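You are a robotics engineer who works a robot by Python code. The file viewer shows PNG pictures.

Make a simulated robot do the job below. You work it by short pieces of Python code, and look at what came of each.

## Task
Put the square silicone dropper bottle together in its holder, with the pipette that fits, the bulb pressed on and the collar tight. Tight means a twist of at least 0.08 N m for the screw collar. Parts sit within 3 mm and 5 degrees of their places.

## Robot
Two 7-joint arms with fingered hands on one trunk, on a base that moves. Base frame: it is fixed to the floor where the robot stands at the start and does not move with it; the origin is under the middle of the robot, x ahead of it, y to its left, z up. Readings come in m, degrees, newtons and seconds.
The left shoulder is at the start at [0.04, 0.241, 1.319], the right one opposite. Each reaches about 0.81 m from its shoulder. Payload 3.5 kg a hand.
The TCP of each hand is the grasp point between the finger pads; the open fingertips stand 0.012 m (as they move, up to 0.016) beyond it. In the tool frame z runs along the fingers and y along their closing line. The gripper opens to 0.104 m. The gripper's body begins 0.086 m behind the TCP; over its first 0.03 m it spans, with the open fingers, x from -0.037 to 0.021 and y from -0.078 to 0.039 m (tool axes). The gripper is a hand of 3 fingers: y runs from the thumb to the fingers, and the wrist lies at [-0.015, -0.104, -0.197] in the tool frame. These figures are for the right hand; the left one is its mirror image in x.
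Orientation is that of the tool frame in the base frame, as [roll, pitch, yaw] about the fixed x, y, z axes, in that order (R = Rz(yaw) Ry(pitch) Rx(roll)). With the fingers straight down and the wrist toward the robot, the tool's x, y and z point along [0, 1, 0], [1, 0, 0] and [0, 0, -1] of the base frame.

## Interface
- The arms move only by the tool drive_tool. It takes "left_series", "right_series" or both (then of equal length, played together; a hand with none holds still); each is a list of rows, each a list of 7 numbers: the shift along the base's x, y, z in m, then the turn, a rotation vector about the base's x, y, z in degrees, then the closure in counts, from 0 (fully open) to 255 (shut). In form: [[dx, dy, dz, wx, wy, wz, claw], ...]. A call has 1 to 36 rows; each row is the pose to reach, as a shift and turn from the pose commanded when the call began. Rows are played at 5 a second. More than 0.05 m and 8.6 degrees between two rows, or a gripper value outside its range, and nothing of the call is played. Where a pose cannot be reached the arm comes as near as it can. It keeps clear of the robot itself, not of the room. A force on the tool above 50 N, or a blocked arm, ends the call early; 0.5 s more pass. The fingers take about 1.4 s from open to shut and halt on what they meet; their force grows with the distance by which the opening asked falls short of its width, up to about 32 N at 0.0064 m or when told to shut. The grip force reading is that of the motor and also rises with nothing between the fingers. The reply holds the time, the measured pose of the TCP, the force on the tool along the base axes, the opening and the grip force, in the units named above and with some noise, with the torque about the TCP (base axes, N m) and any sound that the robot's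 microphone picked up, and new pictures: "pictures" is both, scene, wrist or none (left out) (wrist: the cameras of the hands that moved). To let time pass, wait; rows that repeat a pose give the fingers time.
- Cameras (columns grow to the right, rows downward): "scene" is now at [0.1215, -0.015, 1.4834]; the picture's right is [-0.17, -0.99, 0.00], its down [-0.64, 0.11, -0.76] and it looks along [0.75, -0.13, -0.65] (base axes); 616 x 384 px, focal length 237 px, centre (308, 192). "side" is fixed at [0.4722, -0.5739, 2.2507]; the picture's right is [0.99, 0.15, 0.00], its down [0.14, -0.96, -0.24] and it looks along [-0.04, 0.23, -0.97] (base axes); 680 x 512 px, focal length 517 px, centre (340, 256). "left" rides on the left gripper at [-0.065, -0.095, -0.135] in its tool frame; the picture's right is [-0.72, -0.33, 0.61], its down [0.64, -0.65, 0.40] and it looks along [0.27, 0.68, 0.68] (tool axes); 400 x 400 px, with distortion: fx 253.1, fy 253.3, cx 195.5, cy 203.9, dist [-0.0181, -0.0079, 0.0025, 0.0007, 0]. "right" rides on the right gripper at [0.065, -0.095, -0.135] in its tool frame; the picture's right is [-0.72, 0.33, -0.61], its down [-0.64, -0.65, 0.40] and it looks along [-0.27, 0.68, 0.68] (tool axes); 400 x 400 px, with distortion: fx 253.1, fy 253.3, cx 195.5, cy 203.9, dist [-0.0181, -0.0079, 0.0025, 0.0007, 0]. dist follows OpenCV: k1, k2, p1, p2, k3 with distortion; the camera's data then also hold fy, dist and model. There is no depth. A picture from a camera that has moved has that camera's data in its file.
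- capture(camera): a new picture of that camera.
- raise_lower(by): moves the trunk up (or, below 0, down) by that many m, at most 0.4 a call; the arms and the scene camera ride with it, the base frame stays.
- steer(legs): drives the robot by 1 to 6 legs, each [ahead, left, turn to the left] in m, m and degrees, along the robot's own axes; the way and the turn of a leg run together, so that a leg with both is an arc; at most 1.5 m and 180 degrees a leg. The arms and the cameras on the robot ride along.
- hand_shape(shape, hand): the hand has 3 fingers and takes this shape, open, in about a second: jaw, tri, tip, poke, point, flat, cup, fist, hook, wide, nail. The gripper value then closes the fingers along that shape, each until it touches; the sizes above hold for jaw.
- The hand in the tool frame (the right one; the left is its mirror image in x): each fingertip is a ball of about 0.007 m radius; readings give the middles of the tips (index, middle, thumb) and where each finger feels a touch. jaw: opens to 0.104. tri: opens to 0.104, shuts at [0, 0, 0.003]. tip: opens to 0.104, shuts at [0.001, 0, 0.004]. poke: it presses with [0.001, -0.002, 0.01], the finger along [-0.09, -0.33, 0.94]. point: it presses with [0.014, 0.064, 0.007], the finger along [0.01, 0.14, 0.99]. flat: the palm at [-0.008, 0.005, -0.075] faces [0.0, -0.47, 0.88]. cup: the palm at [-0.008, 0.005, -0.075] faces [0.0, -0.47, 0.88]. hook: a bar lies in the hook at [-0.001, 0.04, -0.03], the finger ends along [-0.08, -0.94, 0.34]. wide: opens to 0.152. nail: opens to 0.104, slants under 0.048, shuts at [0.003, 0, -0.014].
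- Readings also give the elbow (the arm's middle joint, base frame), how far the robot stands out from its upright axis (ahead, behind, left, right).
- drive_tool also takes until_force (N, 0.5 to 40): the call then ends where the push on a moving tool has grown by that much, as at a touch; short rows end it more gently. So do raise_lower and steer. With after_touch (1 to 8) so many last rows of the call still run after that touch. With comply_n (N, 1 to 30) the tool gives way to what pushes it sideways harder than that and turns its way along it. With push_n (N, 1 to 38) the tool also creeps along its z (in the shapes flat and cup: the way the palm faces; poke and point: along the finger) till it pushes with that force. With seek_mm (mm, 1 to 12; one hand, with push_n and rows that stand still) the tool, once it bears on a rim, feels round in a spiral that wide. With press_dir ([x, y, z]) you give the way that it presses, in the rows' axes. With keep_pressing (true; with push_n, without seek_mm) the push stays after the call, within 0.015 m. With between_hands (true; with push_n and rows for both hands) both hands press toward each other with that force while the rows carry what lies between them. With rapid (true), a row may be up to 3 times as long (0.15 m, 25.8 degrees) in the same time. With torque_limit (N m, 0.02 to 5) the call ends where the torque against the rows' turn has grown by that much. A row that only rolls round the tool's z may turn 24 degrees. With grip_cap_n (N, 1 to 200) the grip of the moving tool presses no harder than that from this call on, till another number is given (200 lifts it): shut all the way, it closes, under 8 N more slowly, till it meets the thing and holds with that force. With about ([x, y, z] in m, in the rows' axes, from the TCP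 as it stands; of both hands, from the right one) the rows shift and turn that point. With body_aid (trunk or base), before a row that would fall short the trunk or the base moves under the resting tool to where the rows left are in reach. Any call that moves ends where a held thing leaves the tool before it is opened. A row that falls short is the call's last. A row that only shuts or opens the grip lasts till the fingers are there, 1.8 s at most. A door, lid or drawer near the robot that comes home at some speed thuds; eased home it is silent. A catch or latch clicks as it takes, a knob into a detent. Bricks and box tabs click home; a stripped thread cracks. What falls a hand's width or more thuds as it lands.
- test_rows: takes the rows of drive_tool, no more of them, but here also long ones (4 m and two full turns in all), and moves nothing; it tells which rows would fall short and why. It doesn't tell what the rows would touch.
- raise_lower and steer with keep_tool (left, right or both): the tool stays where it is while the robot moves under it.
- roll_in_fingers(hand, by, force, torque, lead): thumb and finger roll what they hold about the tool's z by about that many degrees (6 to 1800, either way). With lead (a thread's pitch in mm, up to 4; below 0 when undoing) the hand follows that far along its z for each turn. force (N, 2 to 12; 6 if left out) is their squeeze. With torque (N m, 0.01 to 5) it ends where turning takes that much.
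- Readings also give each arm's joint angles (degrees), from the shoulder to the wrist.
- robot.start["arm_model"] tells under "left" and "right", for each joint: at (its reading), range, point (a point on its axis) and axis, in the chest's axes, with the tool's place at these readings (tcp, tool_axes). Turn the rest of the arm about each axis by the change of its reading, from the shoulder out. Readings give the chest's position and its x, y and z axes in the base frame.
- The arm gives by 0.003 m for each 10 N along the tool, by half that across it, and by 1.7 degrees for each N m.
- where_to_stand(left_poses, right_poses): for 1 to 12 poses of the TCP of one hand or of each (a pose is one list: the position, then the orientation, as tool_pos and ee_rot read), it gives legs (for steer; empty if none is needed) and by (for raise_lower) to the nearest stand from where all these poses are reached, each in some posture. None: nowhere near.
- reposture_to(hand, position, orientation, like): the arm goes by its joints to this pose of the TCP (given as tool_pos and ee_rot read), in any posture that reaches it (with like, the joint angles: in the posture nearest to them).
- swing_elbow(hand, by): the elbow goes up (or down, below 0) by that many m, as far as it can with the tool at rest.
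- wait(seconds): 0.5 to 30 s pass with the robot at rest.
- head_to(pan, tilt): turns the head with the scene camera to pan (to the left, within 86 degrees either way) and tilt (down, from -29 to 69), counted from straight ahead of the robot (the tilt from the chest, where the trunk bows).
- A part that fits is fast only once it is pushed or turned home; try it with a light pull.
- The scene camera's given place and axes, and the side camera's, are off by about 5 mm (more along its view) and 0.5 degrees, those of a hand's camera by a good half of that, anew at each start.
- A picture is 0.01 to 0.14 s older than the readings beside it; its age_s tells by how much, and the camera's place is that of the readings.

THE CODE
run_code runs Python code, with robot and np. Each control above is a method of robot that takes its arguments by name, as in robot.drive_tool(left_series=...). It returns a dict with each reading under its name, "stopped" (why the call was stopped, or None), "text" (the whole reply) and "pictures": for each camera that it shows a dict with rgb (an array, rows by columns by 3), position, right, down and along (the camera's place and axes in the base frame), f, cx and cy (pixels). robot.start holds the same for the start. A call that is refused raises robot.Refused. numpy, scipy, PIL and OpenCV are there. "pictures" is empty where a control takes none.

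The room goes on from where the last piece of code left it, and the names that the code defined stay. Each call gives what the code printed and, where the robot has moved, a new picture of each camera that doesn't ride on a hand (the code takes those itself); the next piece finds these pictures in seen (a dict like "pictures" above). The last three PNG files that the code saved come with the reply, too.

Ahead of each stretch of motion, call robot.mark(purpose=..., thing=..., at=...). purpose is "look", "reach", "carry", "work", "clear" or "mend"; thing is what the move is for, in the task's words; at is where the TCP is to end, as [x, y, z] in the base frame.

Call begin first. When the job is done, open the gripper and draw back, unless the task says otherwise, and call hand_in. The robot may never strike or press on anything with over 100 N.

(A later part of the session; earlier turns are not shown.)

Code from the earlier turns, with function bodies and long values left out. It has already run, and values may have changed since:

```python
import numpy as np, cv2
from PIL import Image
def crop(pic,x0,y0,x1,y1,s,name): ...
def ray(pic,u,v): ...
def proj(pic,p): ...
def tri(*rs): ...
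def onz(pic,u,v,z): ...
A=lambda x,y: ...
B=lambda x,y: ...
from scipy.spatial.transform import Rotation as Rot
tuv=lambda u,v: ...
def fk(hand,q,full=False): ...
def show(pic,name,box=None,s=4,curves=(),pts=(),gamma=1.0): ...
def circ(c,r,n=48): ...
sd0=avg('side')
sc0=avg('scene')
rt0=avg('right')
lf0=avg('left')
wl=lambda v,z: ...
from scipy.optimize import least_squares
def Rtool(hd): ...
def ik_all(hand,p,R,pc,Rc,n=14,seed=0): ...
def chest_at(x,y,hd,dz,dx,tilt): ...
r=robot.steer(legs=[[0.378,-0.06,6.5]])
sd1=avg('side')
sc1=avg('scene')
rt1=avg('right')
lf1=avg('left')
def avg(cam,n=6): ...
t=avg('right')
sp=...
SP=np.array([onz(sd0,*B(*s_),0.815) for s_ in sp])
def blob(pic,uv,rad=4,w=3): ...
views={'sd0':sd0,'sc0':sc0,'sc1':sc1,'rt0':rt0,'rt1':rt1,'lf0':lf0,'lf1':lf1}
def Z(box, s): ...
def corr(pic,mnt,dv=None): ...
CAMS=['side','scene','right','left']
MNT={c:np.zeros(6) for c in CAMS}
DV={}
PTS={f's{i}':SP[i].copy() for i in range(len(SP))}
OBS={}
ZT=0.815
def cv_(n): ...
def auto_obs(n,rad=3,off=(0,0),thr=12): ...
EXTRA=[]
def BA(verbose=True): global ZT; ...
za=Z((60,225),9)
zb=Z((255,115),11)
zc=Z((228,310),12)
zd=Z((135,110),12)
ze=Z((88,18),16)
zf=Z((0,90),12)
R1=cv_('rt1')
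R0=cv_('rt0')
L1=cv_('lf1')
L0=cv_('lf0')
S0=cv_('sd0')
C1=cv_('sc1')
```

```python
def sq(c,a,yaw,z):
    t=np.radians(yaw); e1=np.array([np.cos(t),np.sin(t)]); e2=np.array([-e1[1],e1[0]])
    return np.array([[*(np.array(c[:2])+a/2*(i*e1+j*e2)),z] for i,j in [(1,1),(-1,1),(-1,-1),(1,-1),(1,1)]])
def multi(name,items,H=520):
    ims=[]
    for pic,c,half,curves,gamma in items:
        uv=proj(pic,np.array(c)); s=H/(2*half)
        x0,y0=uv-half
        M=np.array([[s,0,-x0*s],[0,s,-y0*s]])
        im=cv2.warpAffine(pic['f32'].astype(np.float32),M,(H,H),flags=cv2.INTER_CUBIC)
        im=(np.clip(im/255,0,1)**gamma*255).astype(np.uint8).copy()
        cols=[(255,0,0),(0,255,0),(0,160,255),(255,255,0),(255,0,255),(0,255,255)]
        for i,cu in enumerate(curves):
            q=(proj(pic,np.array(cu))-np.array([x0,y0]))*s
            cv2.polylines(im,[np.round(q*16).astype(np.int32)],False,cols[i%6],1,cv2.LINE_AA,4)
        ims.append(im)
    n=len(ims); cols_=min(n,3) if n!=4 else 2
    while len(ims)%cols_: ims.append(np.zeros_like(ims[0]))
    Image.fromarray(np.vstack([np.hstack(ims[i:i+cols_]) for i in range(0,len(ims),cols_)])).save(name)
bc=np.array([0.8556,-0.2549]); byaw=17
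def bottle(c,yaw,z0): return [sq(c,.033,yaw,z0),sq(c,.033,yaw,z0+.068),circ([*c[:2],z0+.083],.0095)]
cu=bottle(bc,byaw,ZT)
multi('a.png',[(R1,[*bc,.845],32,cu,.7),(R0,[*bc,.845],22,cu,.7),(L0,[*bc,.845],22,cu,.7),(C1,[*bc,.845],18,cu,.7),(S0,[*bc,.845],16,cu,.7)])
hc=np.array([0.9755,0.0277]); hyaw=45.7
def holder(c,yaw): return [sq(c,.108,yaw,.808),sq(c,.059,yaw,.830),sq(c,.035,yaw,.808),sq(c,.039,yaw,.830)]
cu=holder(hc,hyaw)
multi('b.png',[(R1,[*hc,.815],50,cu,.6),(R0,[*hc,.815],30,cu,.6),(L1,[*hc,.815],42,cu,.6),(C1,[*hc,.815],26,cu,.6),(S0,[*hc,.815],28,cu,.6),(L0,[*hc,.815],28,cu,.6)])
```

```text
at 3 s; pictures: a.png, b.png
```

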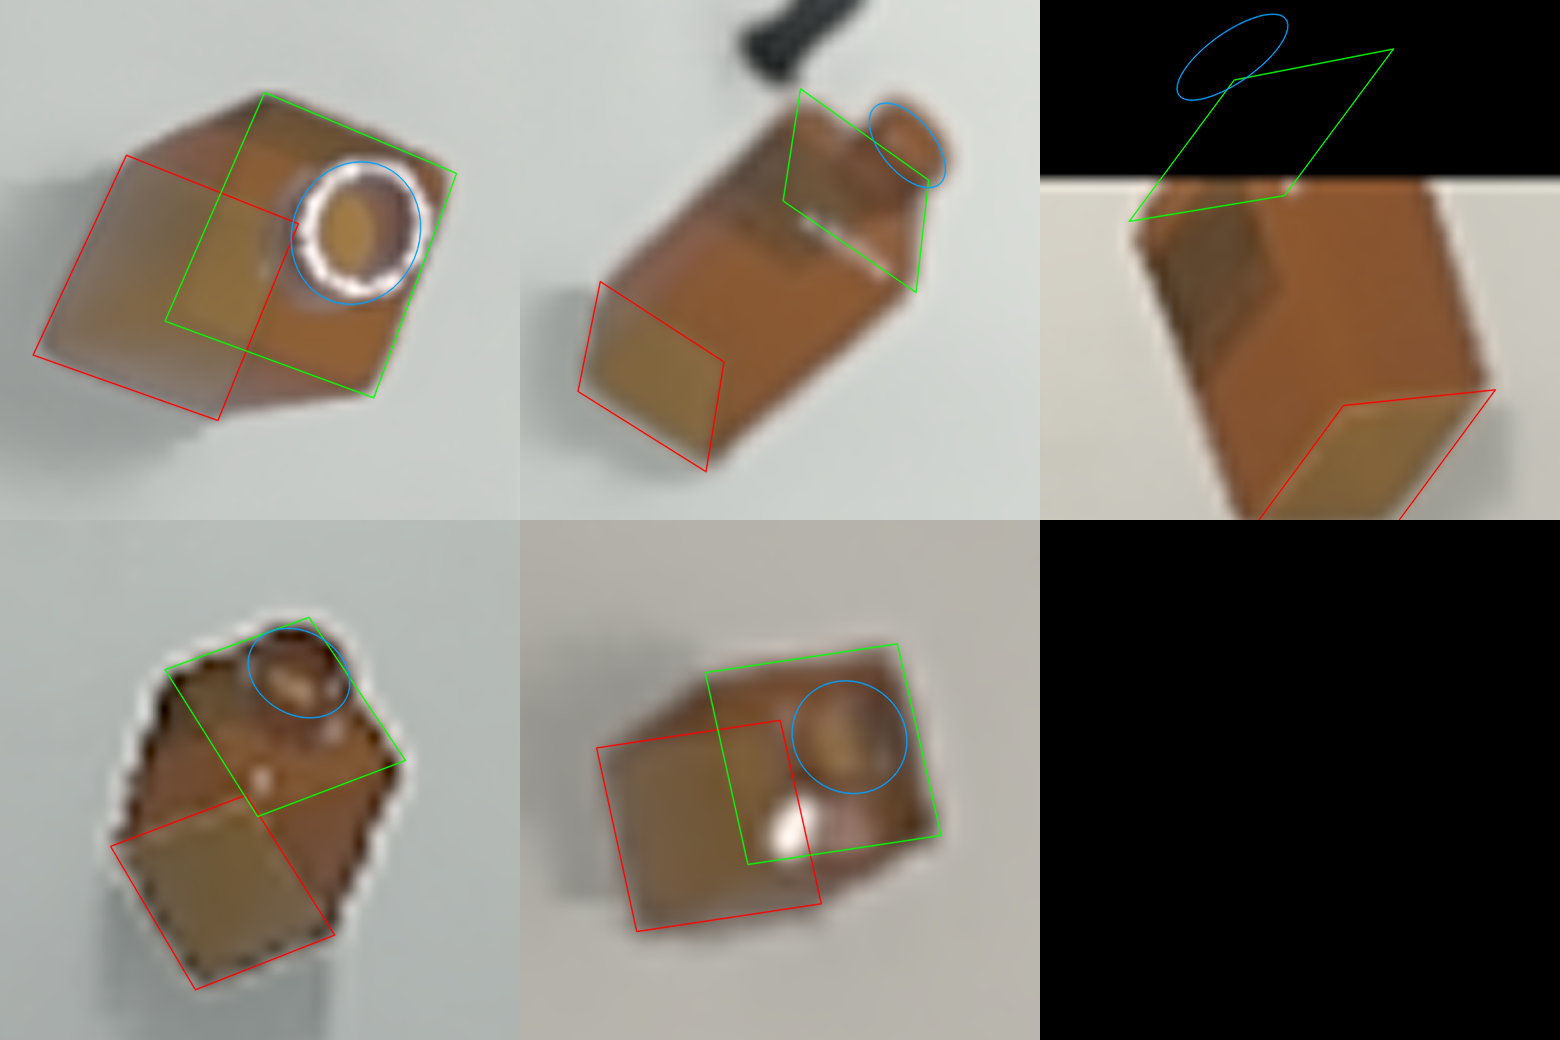

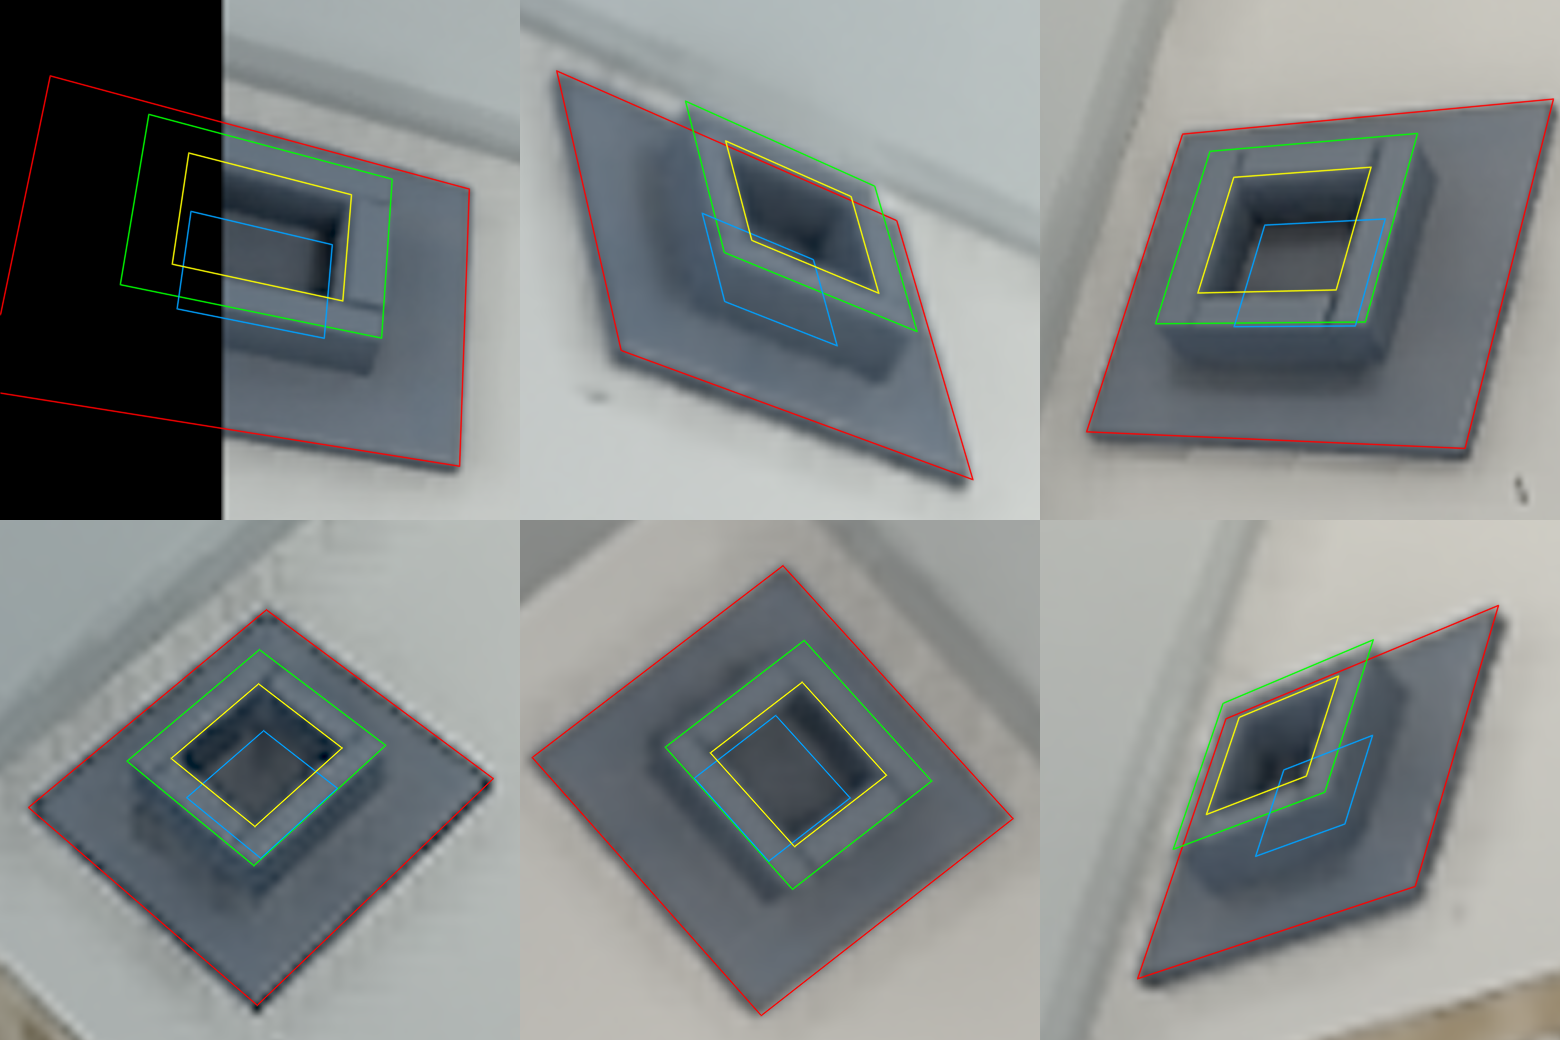

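```python
from scipy.interpolate import PchipInterpolator
LOG=[]
def meas(r,h='right'): return np.array(r[h+'_tool_pos']),Rot.from_euler('xyz',r[h+'_ee_rot'],degrees=True)
last=r
CMD={'p':np.array([0.8629,-0.2318,1.0578]),'R':Rot.from_matrix(Rtool(6.8)),'c':0}
def brief(r,h='right'):
    keep=[l for l in r['text'].split('\n') if not l.startswith(('left' if h=='right' else 'right','trunk','robot x','stands','chest','head'))]
    print('\n'.join(keep)); 
    if r['stopped']: print('STOPPED:',r['stopped'])
def cl(w): return float(np.clip(255*(1-w/0.104),0,255))
def path(wps,vmax=0.04,wmax=7.0,nmin=2,n=None,st=None):
    st=st or CMD
    Ps=[st['p']];Ws=[np.zeros(3)];Cs=[st['c']]
    for p,R,c in wps:
        Ps.append(Ps[-1] if p is None else np.array(p,float))
        if R is None: Ws.append(Ws[-1])
        else:
            R=Rot.from_matrix(Rtool(R)) if np.isscalar(R) else R
            Ws.append((R*st['R'].inv()).as_rotvec(degrees=True))
        Cs.append(Cs[-1] if c is None else c)
    Y=np.c_[np.array(Ps)-st['p'],Ws,Cs]
    d=np.maximum(np.maximum(np.linalg.norm(np.diff(Y[:,:3],axis=0),axis=1)/vmax,np.linalg.norm(np.diff(Y[:,3:6],axis=0),axis=1)/wmax),0.3)
    s=np.r_[0,np.cumsum(d)]; f=PchipInterpolator(s,Y)
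    N=n or max(nmin,int(np.ceil(s[-1]*1.3)))
    while True:
        t=np.arange(1,N+1)/N; e=0.65*(t*t*(3-2*t))+0.35*t
        rows=f(e*s[-1]); dd=np.diff(np.vstack([Y[:1],rows]),axis=0)
        if np.linalg.norm(dd[:,:3],axis=1).max()<0.049 and np.linalg.norm(dd[:,3:6],axis=1).max()<8.5: break
        N+=1
    rows[:,6]=np.clip(rows[:,6],0,255)
    return rows
def play(rows,quiet=False,**kw):
    global last
    rows=np.array(rows,float)
    r=robot.drive_tool(right_series=rows.tolist(),**kw); last=r
    p,R=meas(r)
    CMD['c']=rows[-1,6]
    if r['stopped'] or any(k in kw for k in ('push_n','comply_n')):
        CMD['p']=p; CMD['R']=Rot.from_rotvec(rows[-1,3:6],degrees=True)*CMD['R'] if not np.any(rows[:,3:6]) else R
    else:
        CMD['p']=CMD['p']+rows[-1,:3]; CMD['R']=Rot.from_rotvec(rows[-1,3:6],degrees=True)*CMD['R']
    LOG.append((CMD['p'].copy(),CMD['R'],r))
    if not quiet: brief(r)
    print('meas-cmd mm',np.round((p-CMD['p'])*1000,1),'deg',np.round((R*CMD['R'].inv()).as_rotvec(degrees=True),2),'cmd',CMD['p'])
    return r
def go(wps,vmax=0.04,wmax=7.0,nmin=2,n=None,test=True,**kw):
    rows=path(wps,vmax,wmax,nmin,n)
    if test:
        t=robot.test_rows(right_series=rows.tolist())['text']
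        if not t.startswith('every row'): print(t); raise RuntimeError('reach')
    return play(rows,**kw)
def look(n,cam='right',ba=True,rad=4):
    views[n]=avg(cam); views[n]['read']=last; views[n]['cmd']=(CMD['p'].copy(),CMD['R'])
    c=auto_obs(n,rad,thr=10); print(n,'specks',c)
    if ba and c>0:
        BA(False); auto_obs(n,2,thr=10); BA(ba=='v')
    return cv_(n)
bc=np.array([0.8562,-0.2551])
robot.mark(purpose='reach',thing='square bottle',at=[*bc,0.855])
r=go([([*bc,0.92],17,cl(0.066))])
R2=look('rt2',ba='v')
def tips(r,h='right',pose=None):
    p,R=pose or meas(r,h); return p+R.apply(np.array(r[h+'_fingertips']))
def ball(pic,c,rad):
    d=c-pic['position']; d/=np.linalg.norm(d); e1=np.cross(d,[0,0,1]); e1/=np.linalg.norm(e1); e2=np.cross(d,e1)
    a=np.linspace(0,2*np.pi,33); return c+rad*(np.outer(np.cos(a),e1)+np.outer(np.sin(a),e2))
show(R2,'a.png',(60,160,280,380),5,curves=bottle(bc,17,ZT)+[ball(R2,c,.007) for c in tips(r)],gamma=.7)
```

```text
clock: 4.2
right_tool_pos: [0.8564, -0.2558, 0.9195]
right_ee_rot: [-179.7, 0.3, 106.7]
right_force: [0.5, -0.4, 0.6]
right_ft_torque: [0.0, 0.02, -0.02]
right_gripper_width: 0.0604
right_finger_force: 0.1
right_shape: jaw
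right_fingertips: [[0.0058, 0.0366, 0.0048], [-0.0107, 0.0391, 0.0037], [-0.0005, -0.0355, 0.0029]]
right_joint angles: [7.2, 34.2, -14.2, 112.7, 26.0, -69.2, 15.2]
right_elbow: [0.5167, -0.4296, 1.0711]
right joints allow a turn about the tool's z of: [110.0, -200.0]
meas-cmd mm [ 0.2 -0.7 -0.5] deg [-0.37  0.2  -0.3 ] cmd [ 0.8562 -0.2551  0.92  ]
rt2 specks 7
side [ 0.4  0.7 -1.9] [-0.12  0.14  0.08] sd [4.1 4.3 3.7]
scene [ 2.   3.6 10.7] [-0.51  0.38  0.25] sd [2.6 2.6 2.2]
right [-0.3  0.2 -2.4] [-0.24  0.08 -0.17] sd [2.  2.1 2.1]
left [-0.6 -1.5 -0.9] [0.28 0.26 0.15] sd [2.3 2.  2.1]
zt 0.801 0.0023825360202981032
lf0 8 med 0.14 bad [] dv [-0.1 -0.3  0.1] [-0.04  0.01 -0.06]
lf1 5 med 0.12 bad [] dv [ 0.1  0.3 -0. ] [ 0.03 -0.01  0.03]
rt0 14 med 0.21 bad [] dv [-0.2 -0.2 -0.2] [-0.04  0.05  0.01]
rt1 10 med 0.17 bad [] dv [-0.1  0.3 -0.1] [0.05 0.01 0.01]
rt2 9 med 0.17 bad [] dv [ 0.2 -0.   0.4] [-0.02 -0.05 -0.03]
sc0 20 med 0.29 bad [] dv [ 0.1  0.2 -0.2] [0.05 0.01 0.02]
sc1 15 med 0.15 bad [] dv [ 0.  -0.2  0. ] [-0.05 -0.   -0.03]
sd0 23 med 0.1 bad [] dv [ 0. -0.  0.] [-0. -0. -0.]
a.png box 60 160 280 380 s 5
at 4 s; pictures: scene, side, a.png
```

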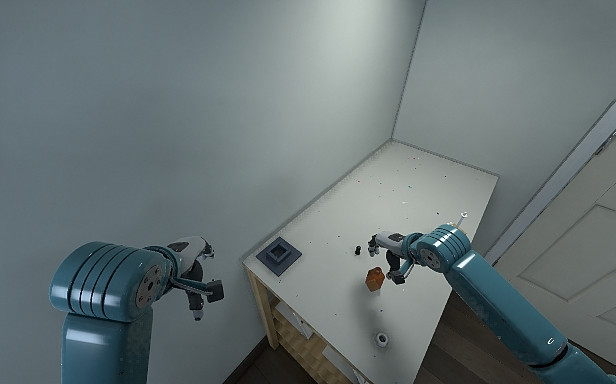

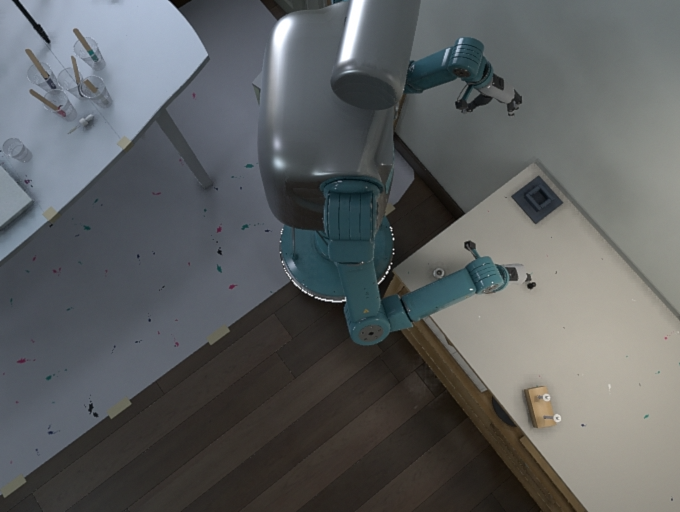

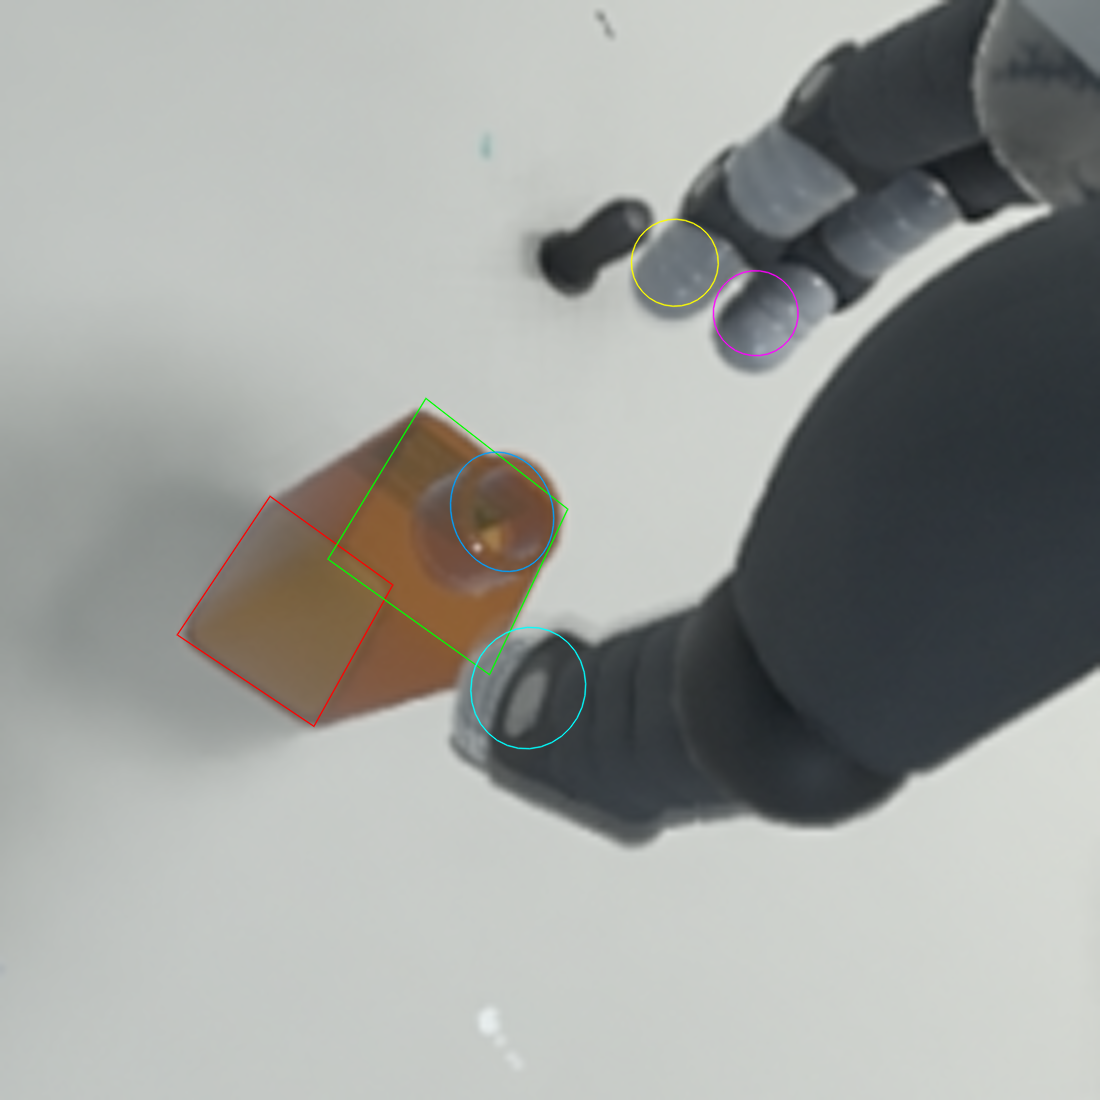

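```python
Rtc=np.array([[-0.7188,0.3255,-0.6143],[-0.641,-0.6526,0.4042],[-0.2693,0.6843,0.6777]]).T
u_,_,vt=np.linalg.svd(Rtc); Rtc=u_@vt; ptc=np.array([0.065,-0.095,-0.135])
def toolpose(n,corrd=True):
    pic=corr(views[n],np.zeros(6),DV.get(n) if corrd else None)
    Rm=np.stack([pic['right'],pic['down'],pic['along']],1)@Rtc.T
    return pic['position']-Rm@ptc,Rot.from_matrix(Rm)
for n in ['rt0','rt1','rt2']:
    p,R=toolpose(n,False); print(n,p,R.as_euler('xyz',degrees=True))
print(lf0['position'],lf1['position'],avg('left',1)['position'],sc0['position'],sc1['position'],avg('scene',1)['position'])
print(r['chest position'],r['left_tool_pos'])
def tipc(n,r=None):
    pic=cv_(n); r=r or views[n]['read']
    return [ball(pic,c,.007) for c in tips(r,pose=toolpose(n))]
views['rt1']['read']=robot.start
show(R2,'a.png',(130,160,260,340),6,curves=tipc('rt2'),gamma=.7)
show(cv_('rt1'),'b.png',(120,170,260,380),5,curves=tipc('rt1'),gamma=.7)
```

```text
rt0 [ 0.4528 -0.2488  1.0582] [-179.9569   -0.0479   90.0014]
rt1 [ 0.8627 -0.2329  1.0574] [-179.9044    0.0201   96.7883]
rt2 [ 0.8554 -0.2567  0.9192] [-179.7707    0.1382  106.7342]
[0.2917 0.0714 1.1936] [0.665  0.0667 1.1931] [0.6649 0.0667 1.1933] [ 0.1215 -0.015   1.4834] [ 0.5067 -0.038   1.4834] [ 0.5065 -0.0381  1.4834]
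[0.4036, -0.0346, 1.3193] [0.7526, 0.1428, 1.0588]
a.png box 130 160 260 340 s 6
b.png box 120 170 260 380 s 5
at 4 s; pictures: a.png, b.png
```

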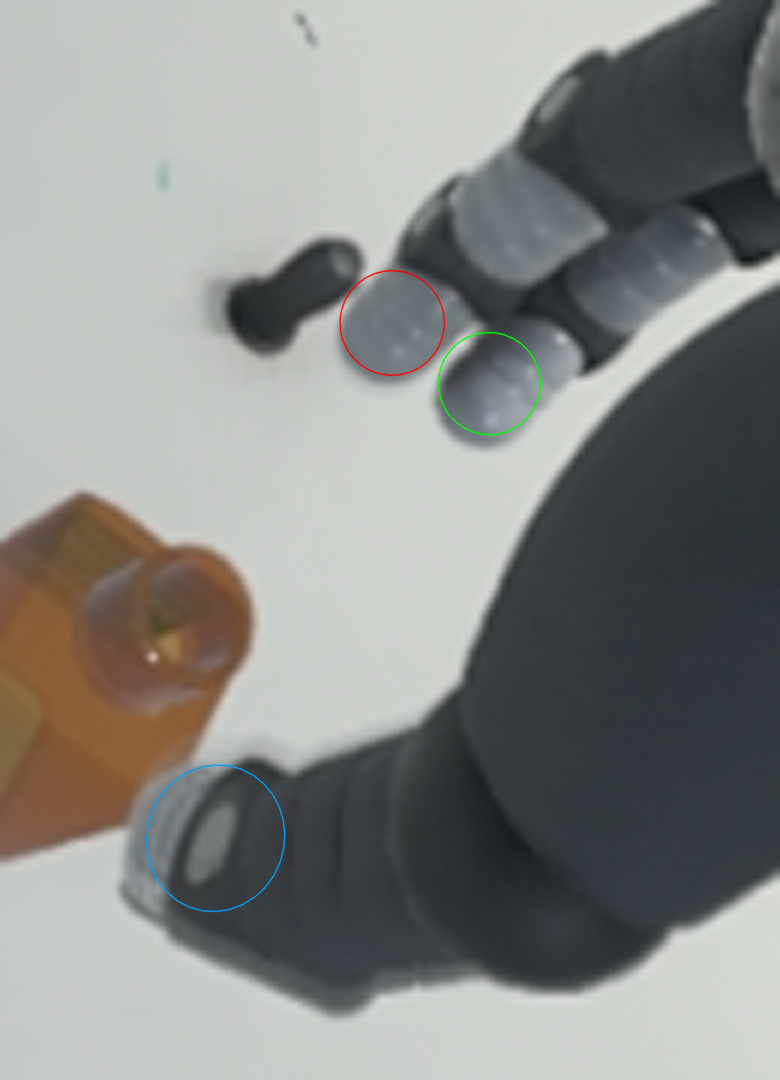

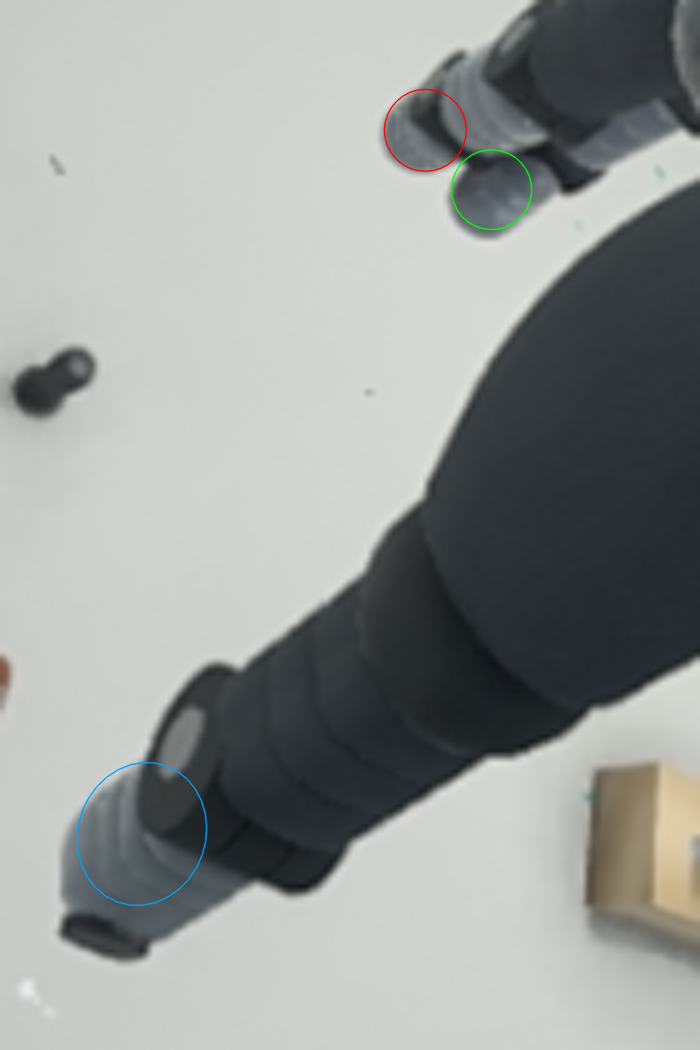

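```python
import inspect
TIPOBS=[('rt2',0,Z((130,160),6)(389,327)),('rt2',1,Z((130,160),6)(486,393)),('rt1',0,Z((120,170),5)(425,131)),('rt1',1,Z((120,170),5)(489,195))]
_tp=[(n,tips(views[n]['read'],pose=toolpose(n,False))[i],uv) for n,i,uv in TIPOBS]
def ex_tips(m,d,zt,X): return np.concatenate([(proj(corr(views[n],m['right']),c)-uv)/1.0 for n,c,uv in _tp])
def ex_tight(m,d,zt,X): return np.concatenate([np.r_[v[:3]/0.00025,v[3:]/np.radians(0.04)] for v in d.values()])
EXTRA[:]=[ex_tips,ex_tight]
BA()
print('neck',tri(ray(cv_('rt1'),*za(468,762)),ray(cv_('rt2'),*Z((130,160),6)(192,617)),ray(cv_('rt0'),*zd(866,296))))
def campose():
    pic=robot.capture(camera='right')['pictures']['right']
    Rm=np.stack([pic['right'],pic['down'],pic['along']],1); u_,_,vt=np.linalg.svd(Rm); Rm=u_@vt@Rtc.T
    return pic['position']-Rm@ptc,Rot.from_matrix(Rm)
def sync():
    p,R=campose(); print('sync d mm',np.round((p-CMD['p'])*1000,1),np.round((R*CMD['R'].inv()).as_rotvec(degrees=True),2),'->',p,np.round(R.as_euler('xyz',degrees=True),2)); CMD['p']=p; CMD['R']=R
sync()
for z in [0.866,0.868]:
    print(z,[onz(cv_('rt1'),*za(*a),z)[:2] for a in [(360,610),(566,698),(472,947)]])
print([onz(cv_('rt1'),*za(*a),ZT)[:2] for a in [(108,895),(205,685),(295,978)]])
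```

```text
side [ 1.4  0.9 -1.1] [-0.07  0.1   0.14] sd [3.9 4.3 3.2]
scene [ 2.2  2.4 10.4] [-0.57  0.37  0.29] sd [2.2 2.  2. ]
right [ 0.1 -0.9 -3.2] [-0.33  0.04 -0.13] sd [0.5 0.5 1.8]
left [-1.1 -1.7 -0.3] [0.35 0.28 0.22] sd [1.9 1.5 1.9]
zt 0.802 0.0014598584566634057
lf0 8 med 0.17 bad [] dv [-0.  -0.1  0. ] [-0.02  0.   -0.03]
lf1 5 med 0.16 bad [] dv [ 0.   0.1 -0. ] [0.02 0.   0.02]
rt0 14 med 0.24 bad [] dv [-0.1 -0.1 -0.1] [-0.02  0.02  0.  ]
rt1 10 med 0.22 bad [] dv [-0.1  0.2 -0.1] [0.03 0.02 0.01]
rt2 9 med 0.19 bad [] dv [ 0.1 -0.1  0.2] [-0.01 -0.04 -0.02]
sc0 20 med 0.28 bad [] dv [ 0.   0.1 -0. ] [ 0.03 -0.    0.03]
sc1 15 med 0.15 bad [] dv [-0.  -0.1  0. ] [-0.03  0.   -0.03]
sd0 23 med 0.11 bad [] dv [ 0. -0.  0.] [-0. -0. -0.]
neck (array([ 0.856 , -0.2557,  0.8858]), [0.0001787516955239303, 0.0001676451244195745, 8.512390876094112e-05])
sync d mm [-0.8 -1.6 -0.8] [-0.2   0.18 -0.27] -> [ 0.8554 -0.2567  0.9192] [-179.77    0.14  106.73]
0.866 [array([ 0.868 , -0.2357]), array([ 0.8774, -0.2669]), array([ 0.8452, -0.2764])]
0.868 [array([ 0.8674, -0.2354]), array([ 0.8766, -0.2663]), array([ 0.8446, -0.2759])]
[array([ 0.8358, -0.2447]), array([ 0.8658, -0.2354]), array([ 0.8429, -0.2752])]
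at 4 s; pictures: none, as the robot has not moved
```

```python
bc=np.array([0.856,-0.2557])
def toolxy(hd,x,y): return (Rtool(hd)@np.array([x,y,0]))[:2]
g=bc-toolxy(16.7,-0.001,0.0)
robot.mark(purpose='reach',thing='square bottle',at=[*g,0.855])
rows=path([([*g,0.855],16.7,cl(0.056))],vmax=0.025)
rows=np.vstack([rows,np.r_[rows[-1,:6],255]])
r=play(rows,grip_cap_n=12)
sync()
R3=look('rt3')
show(R3,'a.png',(60,140,300,380),4,curves=bottle(bc,16.7,ZT)+tipc('rt3'),gamma=.7)
```

```text
clock: 7.2
right_tool_pos: [0.8553, -0.2524, 0.8561]
right_ee_rot: [-180.0, -0.2, 107.3]
right_force: [0.8, -0.1, 0.3]
right_ft_torque: [-0.01, -0.04, -0.01]
right_gripper_width: 0.0321
right_finger_force: 12.0
right_shape: jaw
right_fingertips: [[0.0059, 0.0217, 0.0042], [-0.0105, 0.0226, 0.0034], [0.0004, -0.0247, 0.0035]]
right_touch: [[0.0058, 0.0162, 0.0044], [-0.0107, 0.0165, 0.0034], [0.0005, -0.0197, 0.0028]]
right_joint angles: [5.1, 31.0, -16.8, 102.4, 23.2, -57.7, 12.2]
right_elbow: [0.5051, -0.4146, 1.0591]
right joints allow a turn about the tool's z of: [80.0, -180.0]
meas-cmd mm [-0.4  2.3  1.1] deg [0.19 0.06 0.6 ] cmd [ 0.8557 -0.2547  0.855 ]
sync d mm [-0.5  2.6  1.6] [0.27 0.09 0.5 ] -> [ 0.8552 -0.2522  0.8566] [-179.99   -0.29  107.2 ]
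rt3 specks 7
a.png box 60 140 300 380 s 4
at 7 s; pictures: scene, side, a.png
```

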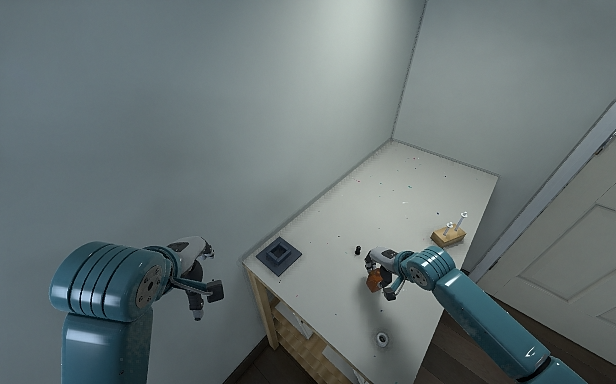

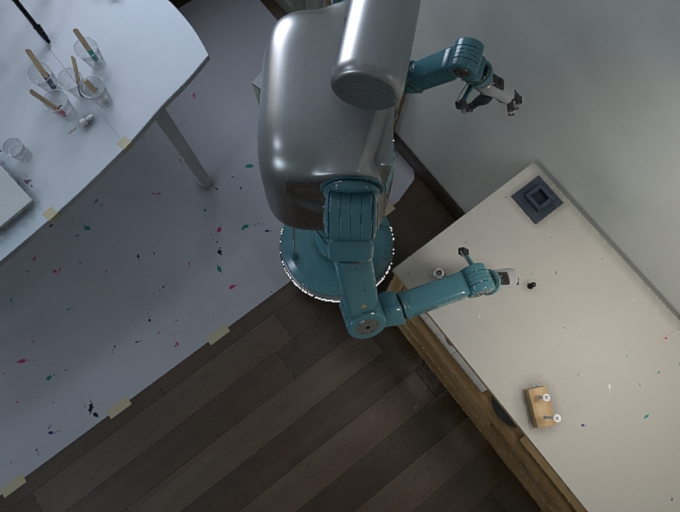

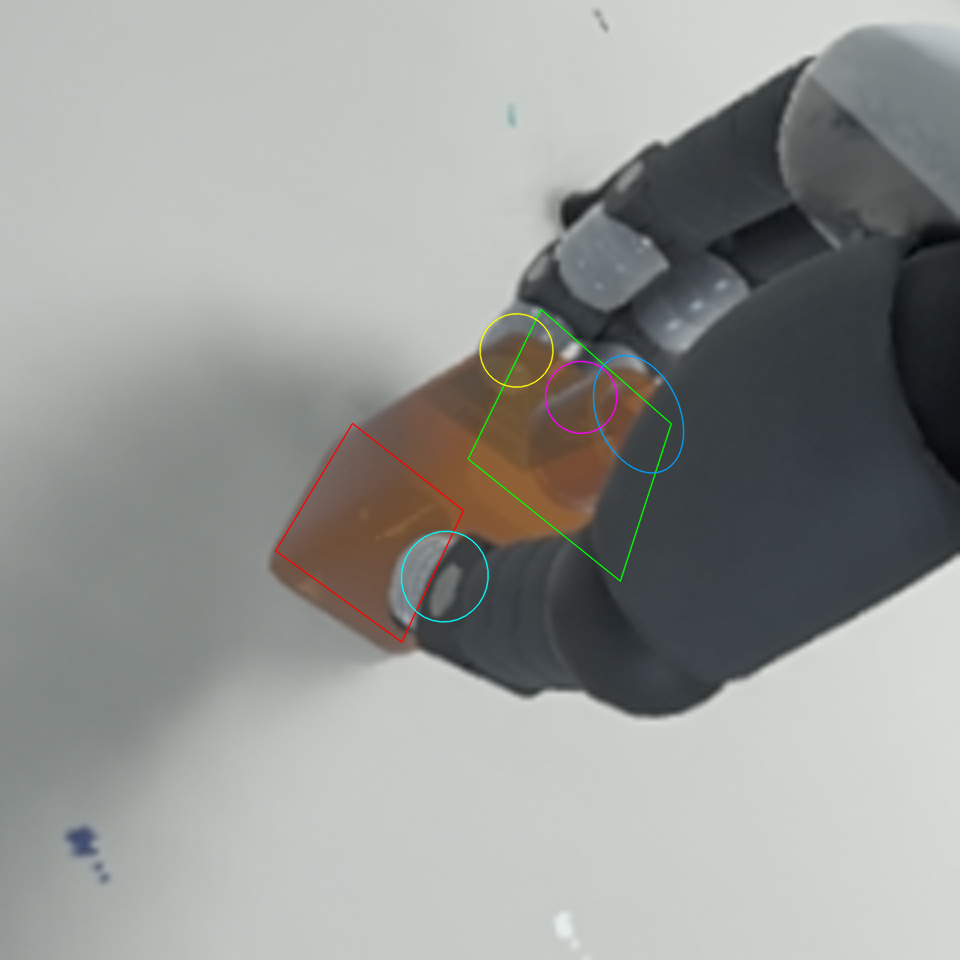

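```python
hc=np.array([0.9753,0.0275])
g=hc-toolxy(45.7,-0.002,-0.001)
robot.mark(purpose='carry',thing='square bottle',at=[*g,0.862])
p0=CMD['p']
r=go([([p0[0]+.002,p0[1]+.004,0.885],18,255),([0.90,-0.15,0.92],28,255),([g[0]-.008,g[1]-.02,0.912],44,255),([*g,0.90],45.7,255)],vmax=0.035)
sync()
R4=look('rt4'); L4=look('lf4','left'); C4=look('sc4','scene')
def bottleT(p,R,a=.033):
    c=[sq([0,0],a,0,0),sq([0,0],a,0,.066),circ([0,0,.084],.0095)]
    return [p+R.apply(x) for x in c]
pb=CMD['p']+CMD['R'].apply([-0.002,-0.001,0.0546]); Rb=CMD['R']*Rot.from_euler('x',180,degrees=True)
cu=bottleT(pb,Rb)+holder(hc,hyaw)[1::2]
multi('a.png',[(R4,[*hc,.86],70,cu,.6),(L4,[*hc,.86],45,cu,.6)],H=800)
multi('b.png',[(R4,[*hc,.86],70,[],.6),(L4,[*hc,.86],45,[],.6)],H=800)
```

```text
clock: 10.3
right_tool_pos: [0.974, 0.0306, 0.8984]
right_ee_rot: [179.7, 0.3, 135.3]
right_force: [0.0, 1.3, -0.1]
right_ft_torque: [-0.01, 0.02, -0.01]
right_gripper_width: 0.0304
right_finger_force: 12.3
right_shape: jaw
right_fingertips: [[0.0045, 0.0213, 0.0041], [-0.0109, 0.0221, 0.0045], [0.0004, -0.0247, 0.0035]]
right_touch: [[0.0048, 0.0164, 0.0037], [-0.0105, 0.0169, 0.0045], [0.0002, -0.0202, 0.003]]
right_joint angles: [51.2, -2.2, -42.5, 46.5, 34.5, -50.4, -9.7]
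right_elbow: [0.6865, -0.2156, 1.1345]
right joints allow a turn about the tool's z of: [70.0, -20.0]
meas-cmd mm [-0.6  1.  -1.6] deg [ 0.   -0.42 -0.4 ] cmd [0.9746 0.0296 0.9   ]
sync d mm [ 1.9 -0.8 -1.5] [-0.04 -0.29 -0.39] -> [0.9765 0.0288 0.8985] [179.83   0.23 135.31]
rt4 specks 2
lf4 specks 3
sc4 specks 13
at 10 s; pictures: scene, side, a.png, b.png
```

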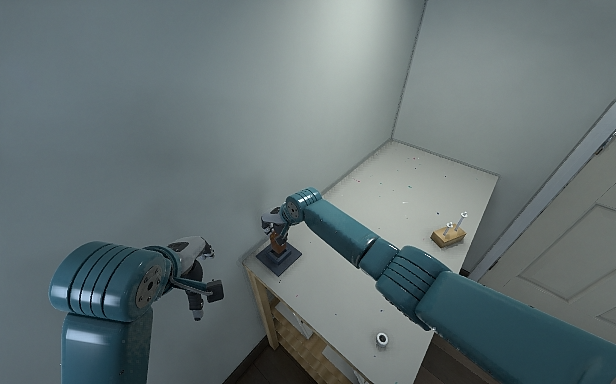

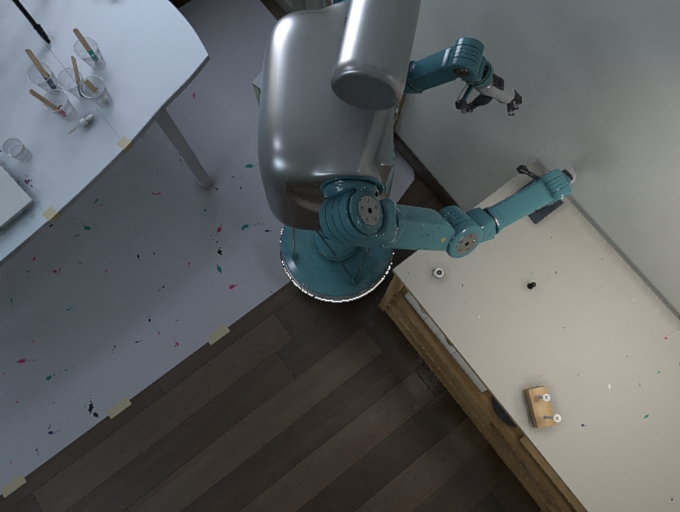

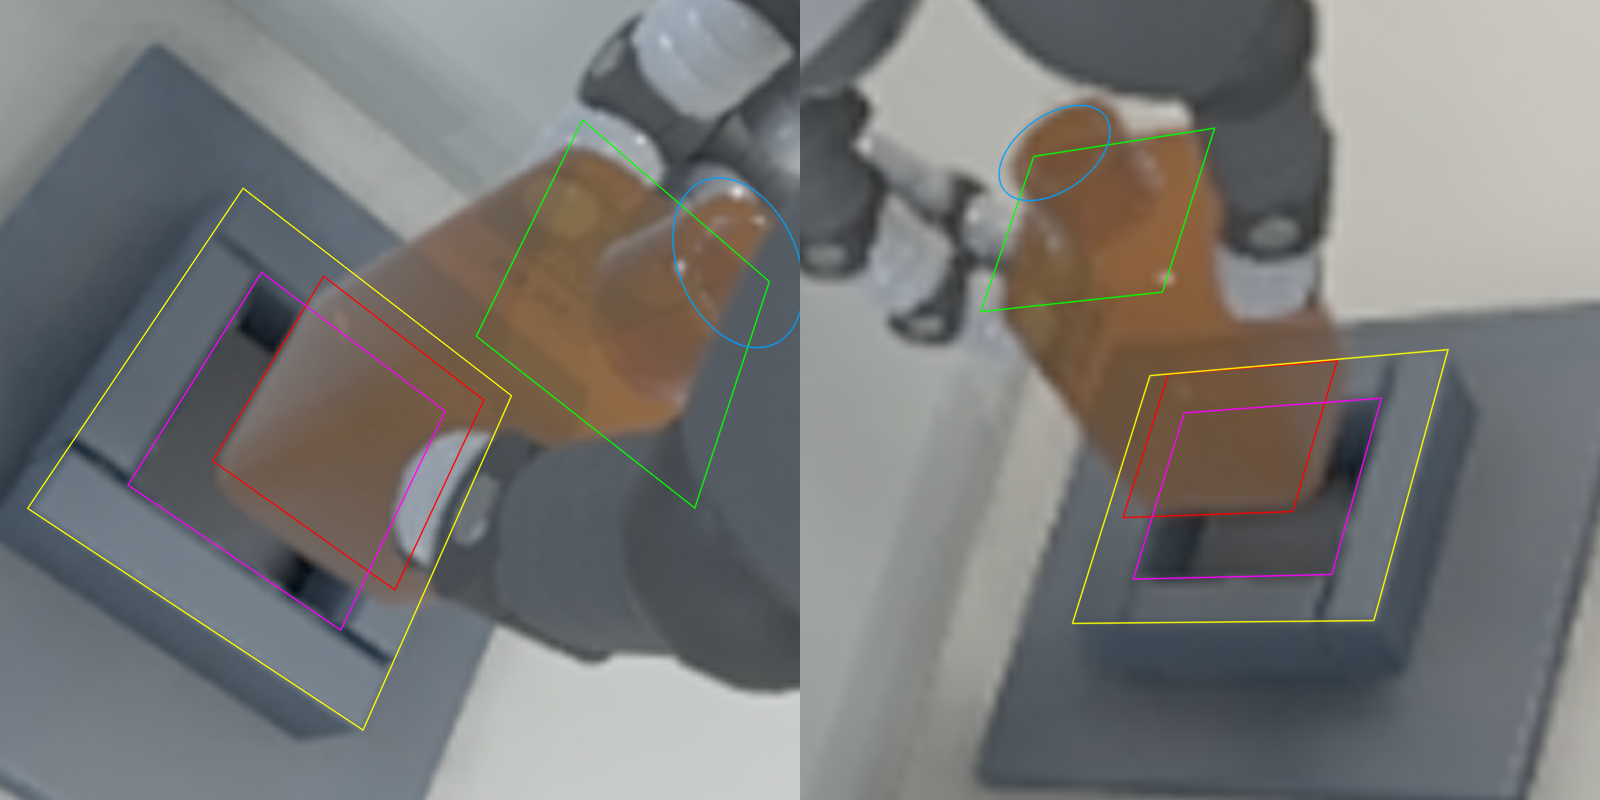

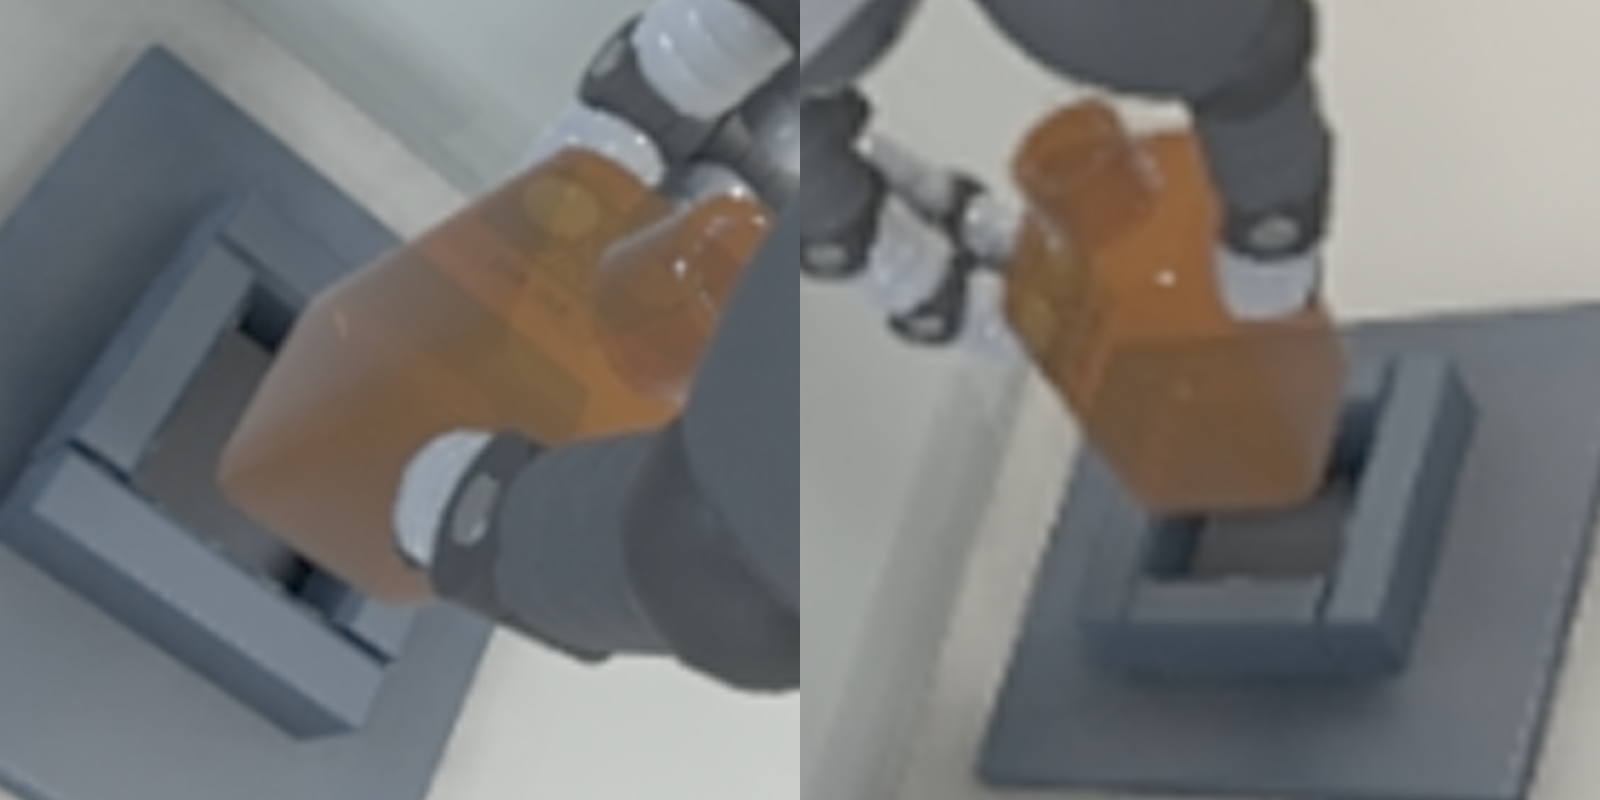

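```python
from scipy.spatial import ConvexHull
from scipy.ndimage import map_coordinates
def MZ(pic,c,half,H,ox=0,oy=0):
    uv=proj(pic,np.array(c)); s=H/(2*half); return lambda x,y: uv-half+np.array([x-ox,y-oy])/s
def hulld(P2,q):
    h=ConvexHull(P2); return (q@h.equations[:,:2].T+h.equations[:,2]).max(1), h
def rbox(a,h,rc):
    o=[]; 
    for k,(i,j) in enumerate([(1,1),(-1,1),(-1,-1),(1,-1)]):
        for t in np.linspace(0,np.pi/2,5)+k*np.pi/2:
            for z in (0,h): o.append([i*(a/2-rc)+rc*np.cos(t),j*(a/2-rc)+rc*np.sin(t),z])
    return np.array(o)
def refine(pic,q,P2,chan,L=2.5):
    d,h=hulld(P2,q); nrm=h.equations[(q@h.equations[:,:2].T+h.equations[:,2]).argmax(1),:2]; out=[]
    ts=np.linspace(-L,L,41)
    for p_,n_ in zip(q,nrm):
        tg=np.array([-n_[1],n_[0]]); v=0
        for k in (-1,0,1):
            xy=p_+k*tg+np.outer(ts,n_); v=v+map_coordinates(chan,[xy[:,1],xy[:,0]],order=3)
        g=-np.gradient(v); g=np.maximum(g-0.5*g.max(),0); out.append(p_+n_*(g@ts)/g.sum())
    return np.array(out)
amb=lambda pic:(pic['f32'][...,0]-pic['f32'][...,2])
z4=MZ(R4,[*hc,.86],70,800); zl=MZ(L4,[*hc,.86],45,800,800)
qR=np.array([z4(*a) for a in [(400,246),(470,205),(530,168),(350,278),(300,317),(265,380),(232,440),(240,510),(290,545),(350,585),(620,170),(655,195)]])
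qL=np.array([zl(*a) for a in [(1020,335),(1060,390),(1120,470),(1180,514),(1240,512),(1290,507),(1325,470),(1338,410),(1160,135),(1008,265)]])
M0=rbox(.033,.065,.002)
qR=refine(R4,qR,proj(R4,pb+Rb.apply(M0)),amb(R4)); qL=refine(L4,qL,proj(L4,pb+Rb.apply(M0)),amb(L4))
z2=Z((60,160),5); R2=cv_('rt2'); R1=cv_('rt1')
q2=np.array([z2(*a) for a in [(380,433),(310,475),(250,530),(205,600),(220,662),(290,712),(370,712),(430,695),(460,435),(535,590)]])
q1=np.array([za(*a) for a in [(310,632),(240,666),(175,740),(130,835),(170,928),(250,962),(350,965),(430,952),(500,880),(420,635),(510,672)]])
Mw=np.array([*bc,ZT])+Rot.from_euler('z',16.7,degrees=True).apply(M0)
q2=refine(R2,q2,proj(R2,Mw),amb(R2)); q1=refine(R1,q1,proj(R1,Mw),amb(R1))
def resb(x):
    M=rbox(x[0],x[1],x[2]); Mw=np.array([x[3],x[4],ZT])+Rot.from_euler('z',x[5]).apply(M)
    Mh=x[6:9]+(Rot.from_rotvec(x[9:12])*Rb).apply(M)
    return np.r_[hulld(proj(R1,Mw),q1)[0],hulld(proj(R2,Mw),q2)[0],hulld(proj(R4,Mh),qR)[0],hulld(proj(L4,Mh),qL)[0]]
s_=least_squares(resb,np.r_[.033,.065,.002,bc,np.radians(16.7),pb,0,0,0],x_scale=np.r_[[.001]*5,.02,[.001]*3,[.02]*3],loss='soft_l1',f_scale=.4)
x=s_.x; print(x[:5],np.degrees(x[5]),'\nbase',x[6:9],'vs',pb,(Rot.from_rotvec(x[9:12])*Rb).as_euler('xyz',degrees=True)); print(np.round(s_.fun,2))
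Rbn=Rot.from_rotvec(x[9:12])*Rb; print('axis',Rbn.apply([0,0,1]),'base in tool',CMD['R'].inv().apply(x[6:9]-CMD['p']))
BOT=x.copy()
# holder rim, from the close view
print('rim corners',[onz(R4,*z4(*a),.830) for a in [(32,510),(362,729),(253,192)]])
print('rim corners L',[onz(L4,*zl(*a),.830) for a in [(1080,622),(1378,625),(1448,357)]])
print(tri(ray(R4,*z4(32,510)),ray(L4,*zl(1378,625))))
print('plate',tri(ray(R4,*z4(156,42)),ray(cv_('lf1'),*zb(132,722))))
```

```text
[ 0.0335  0.0653  0.0024  0.856  -0.2551] 17.7859816568309 
base [0.9757 0.0239 0.8449] vs [0.9775 0.0267 0.844 ] [  1.5186  -0.2577 136.3625]
[-0.63 -0.03 -0.33 -0.12 -0.45  0.01 -0.01 -0.21 -0.14  0.03  0.38  0.5
 -0.23  0.23  0.01  0.07  0.28  0.2   0.16  0.08 -0.25 -0.11  0.21 -0.13
  0.04 -0.01  0.17 -0.25 -0.07 -0.01  0.06 -0.01  0.37 -0.02 -0.19  0.11
 -0.06  0.09  0.02  0.04  0.13 -0.25 -0.54]
axis [0.0215 0.0161 0.9996] base in tool [-0.0027 -0.0043  0.0537]
rim corners [array([0.9342, 0.0266, 0.83  ]), array([ 0.9757, -0.0141,  0.83  ]), array([0.9765, 0.0684, 0.83  ])]
rim corners L [array([0.9738, 0.0679, 0.83  ]), array([0.9321, 0.0269, 0.83  ]), array([ 0.9742, -0.0133,  0.83  ])]
(array([0.9356, 0.0267, 0.8255]), [0.000330887115713178, 0.00033088711571304573])
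plate (array([0.9735, 0.1024, 0.8117]), [0.0006278272876327356, 0.000627827287632637])
at 10 s; pictures: none, as the robot has not moved
```

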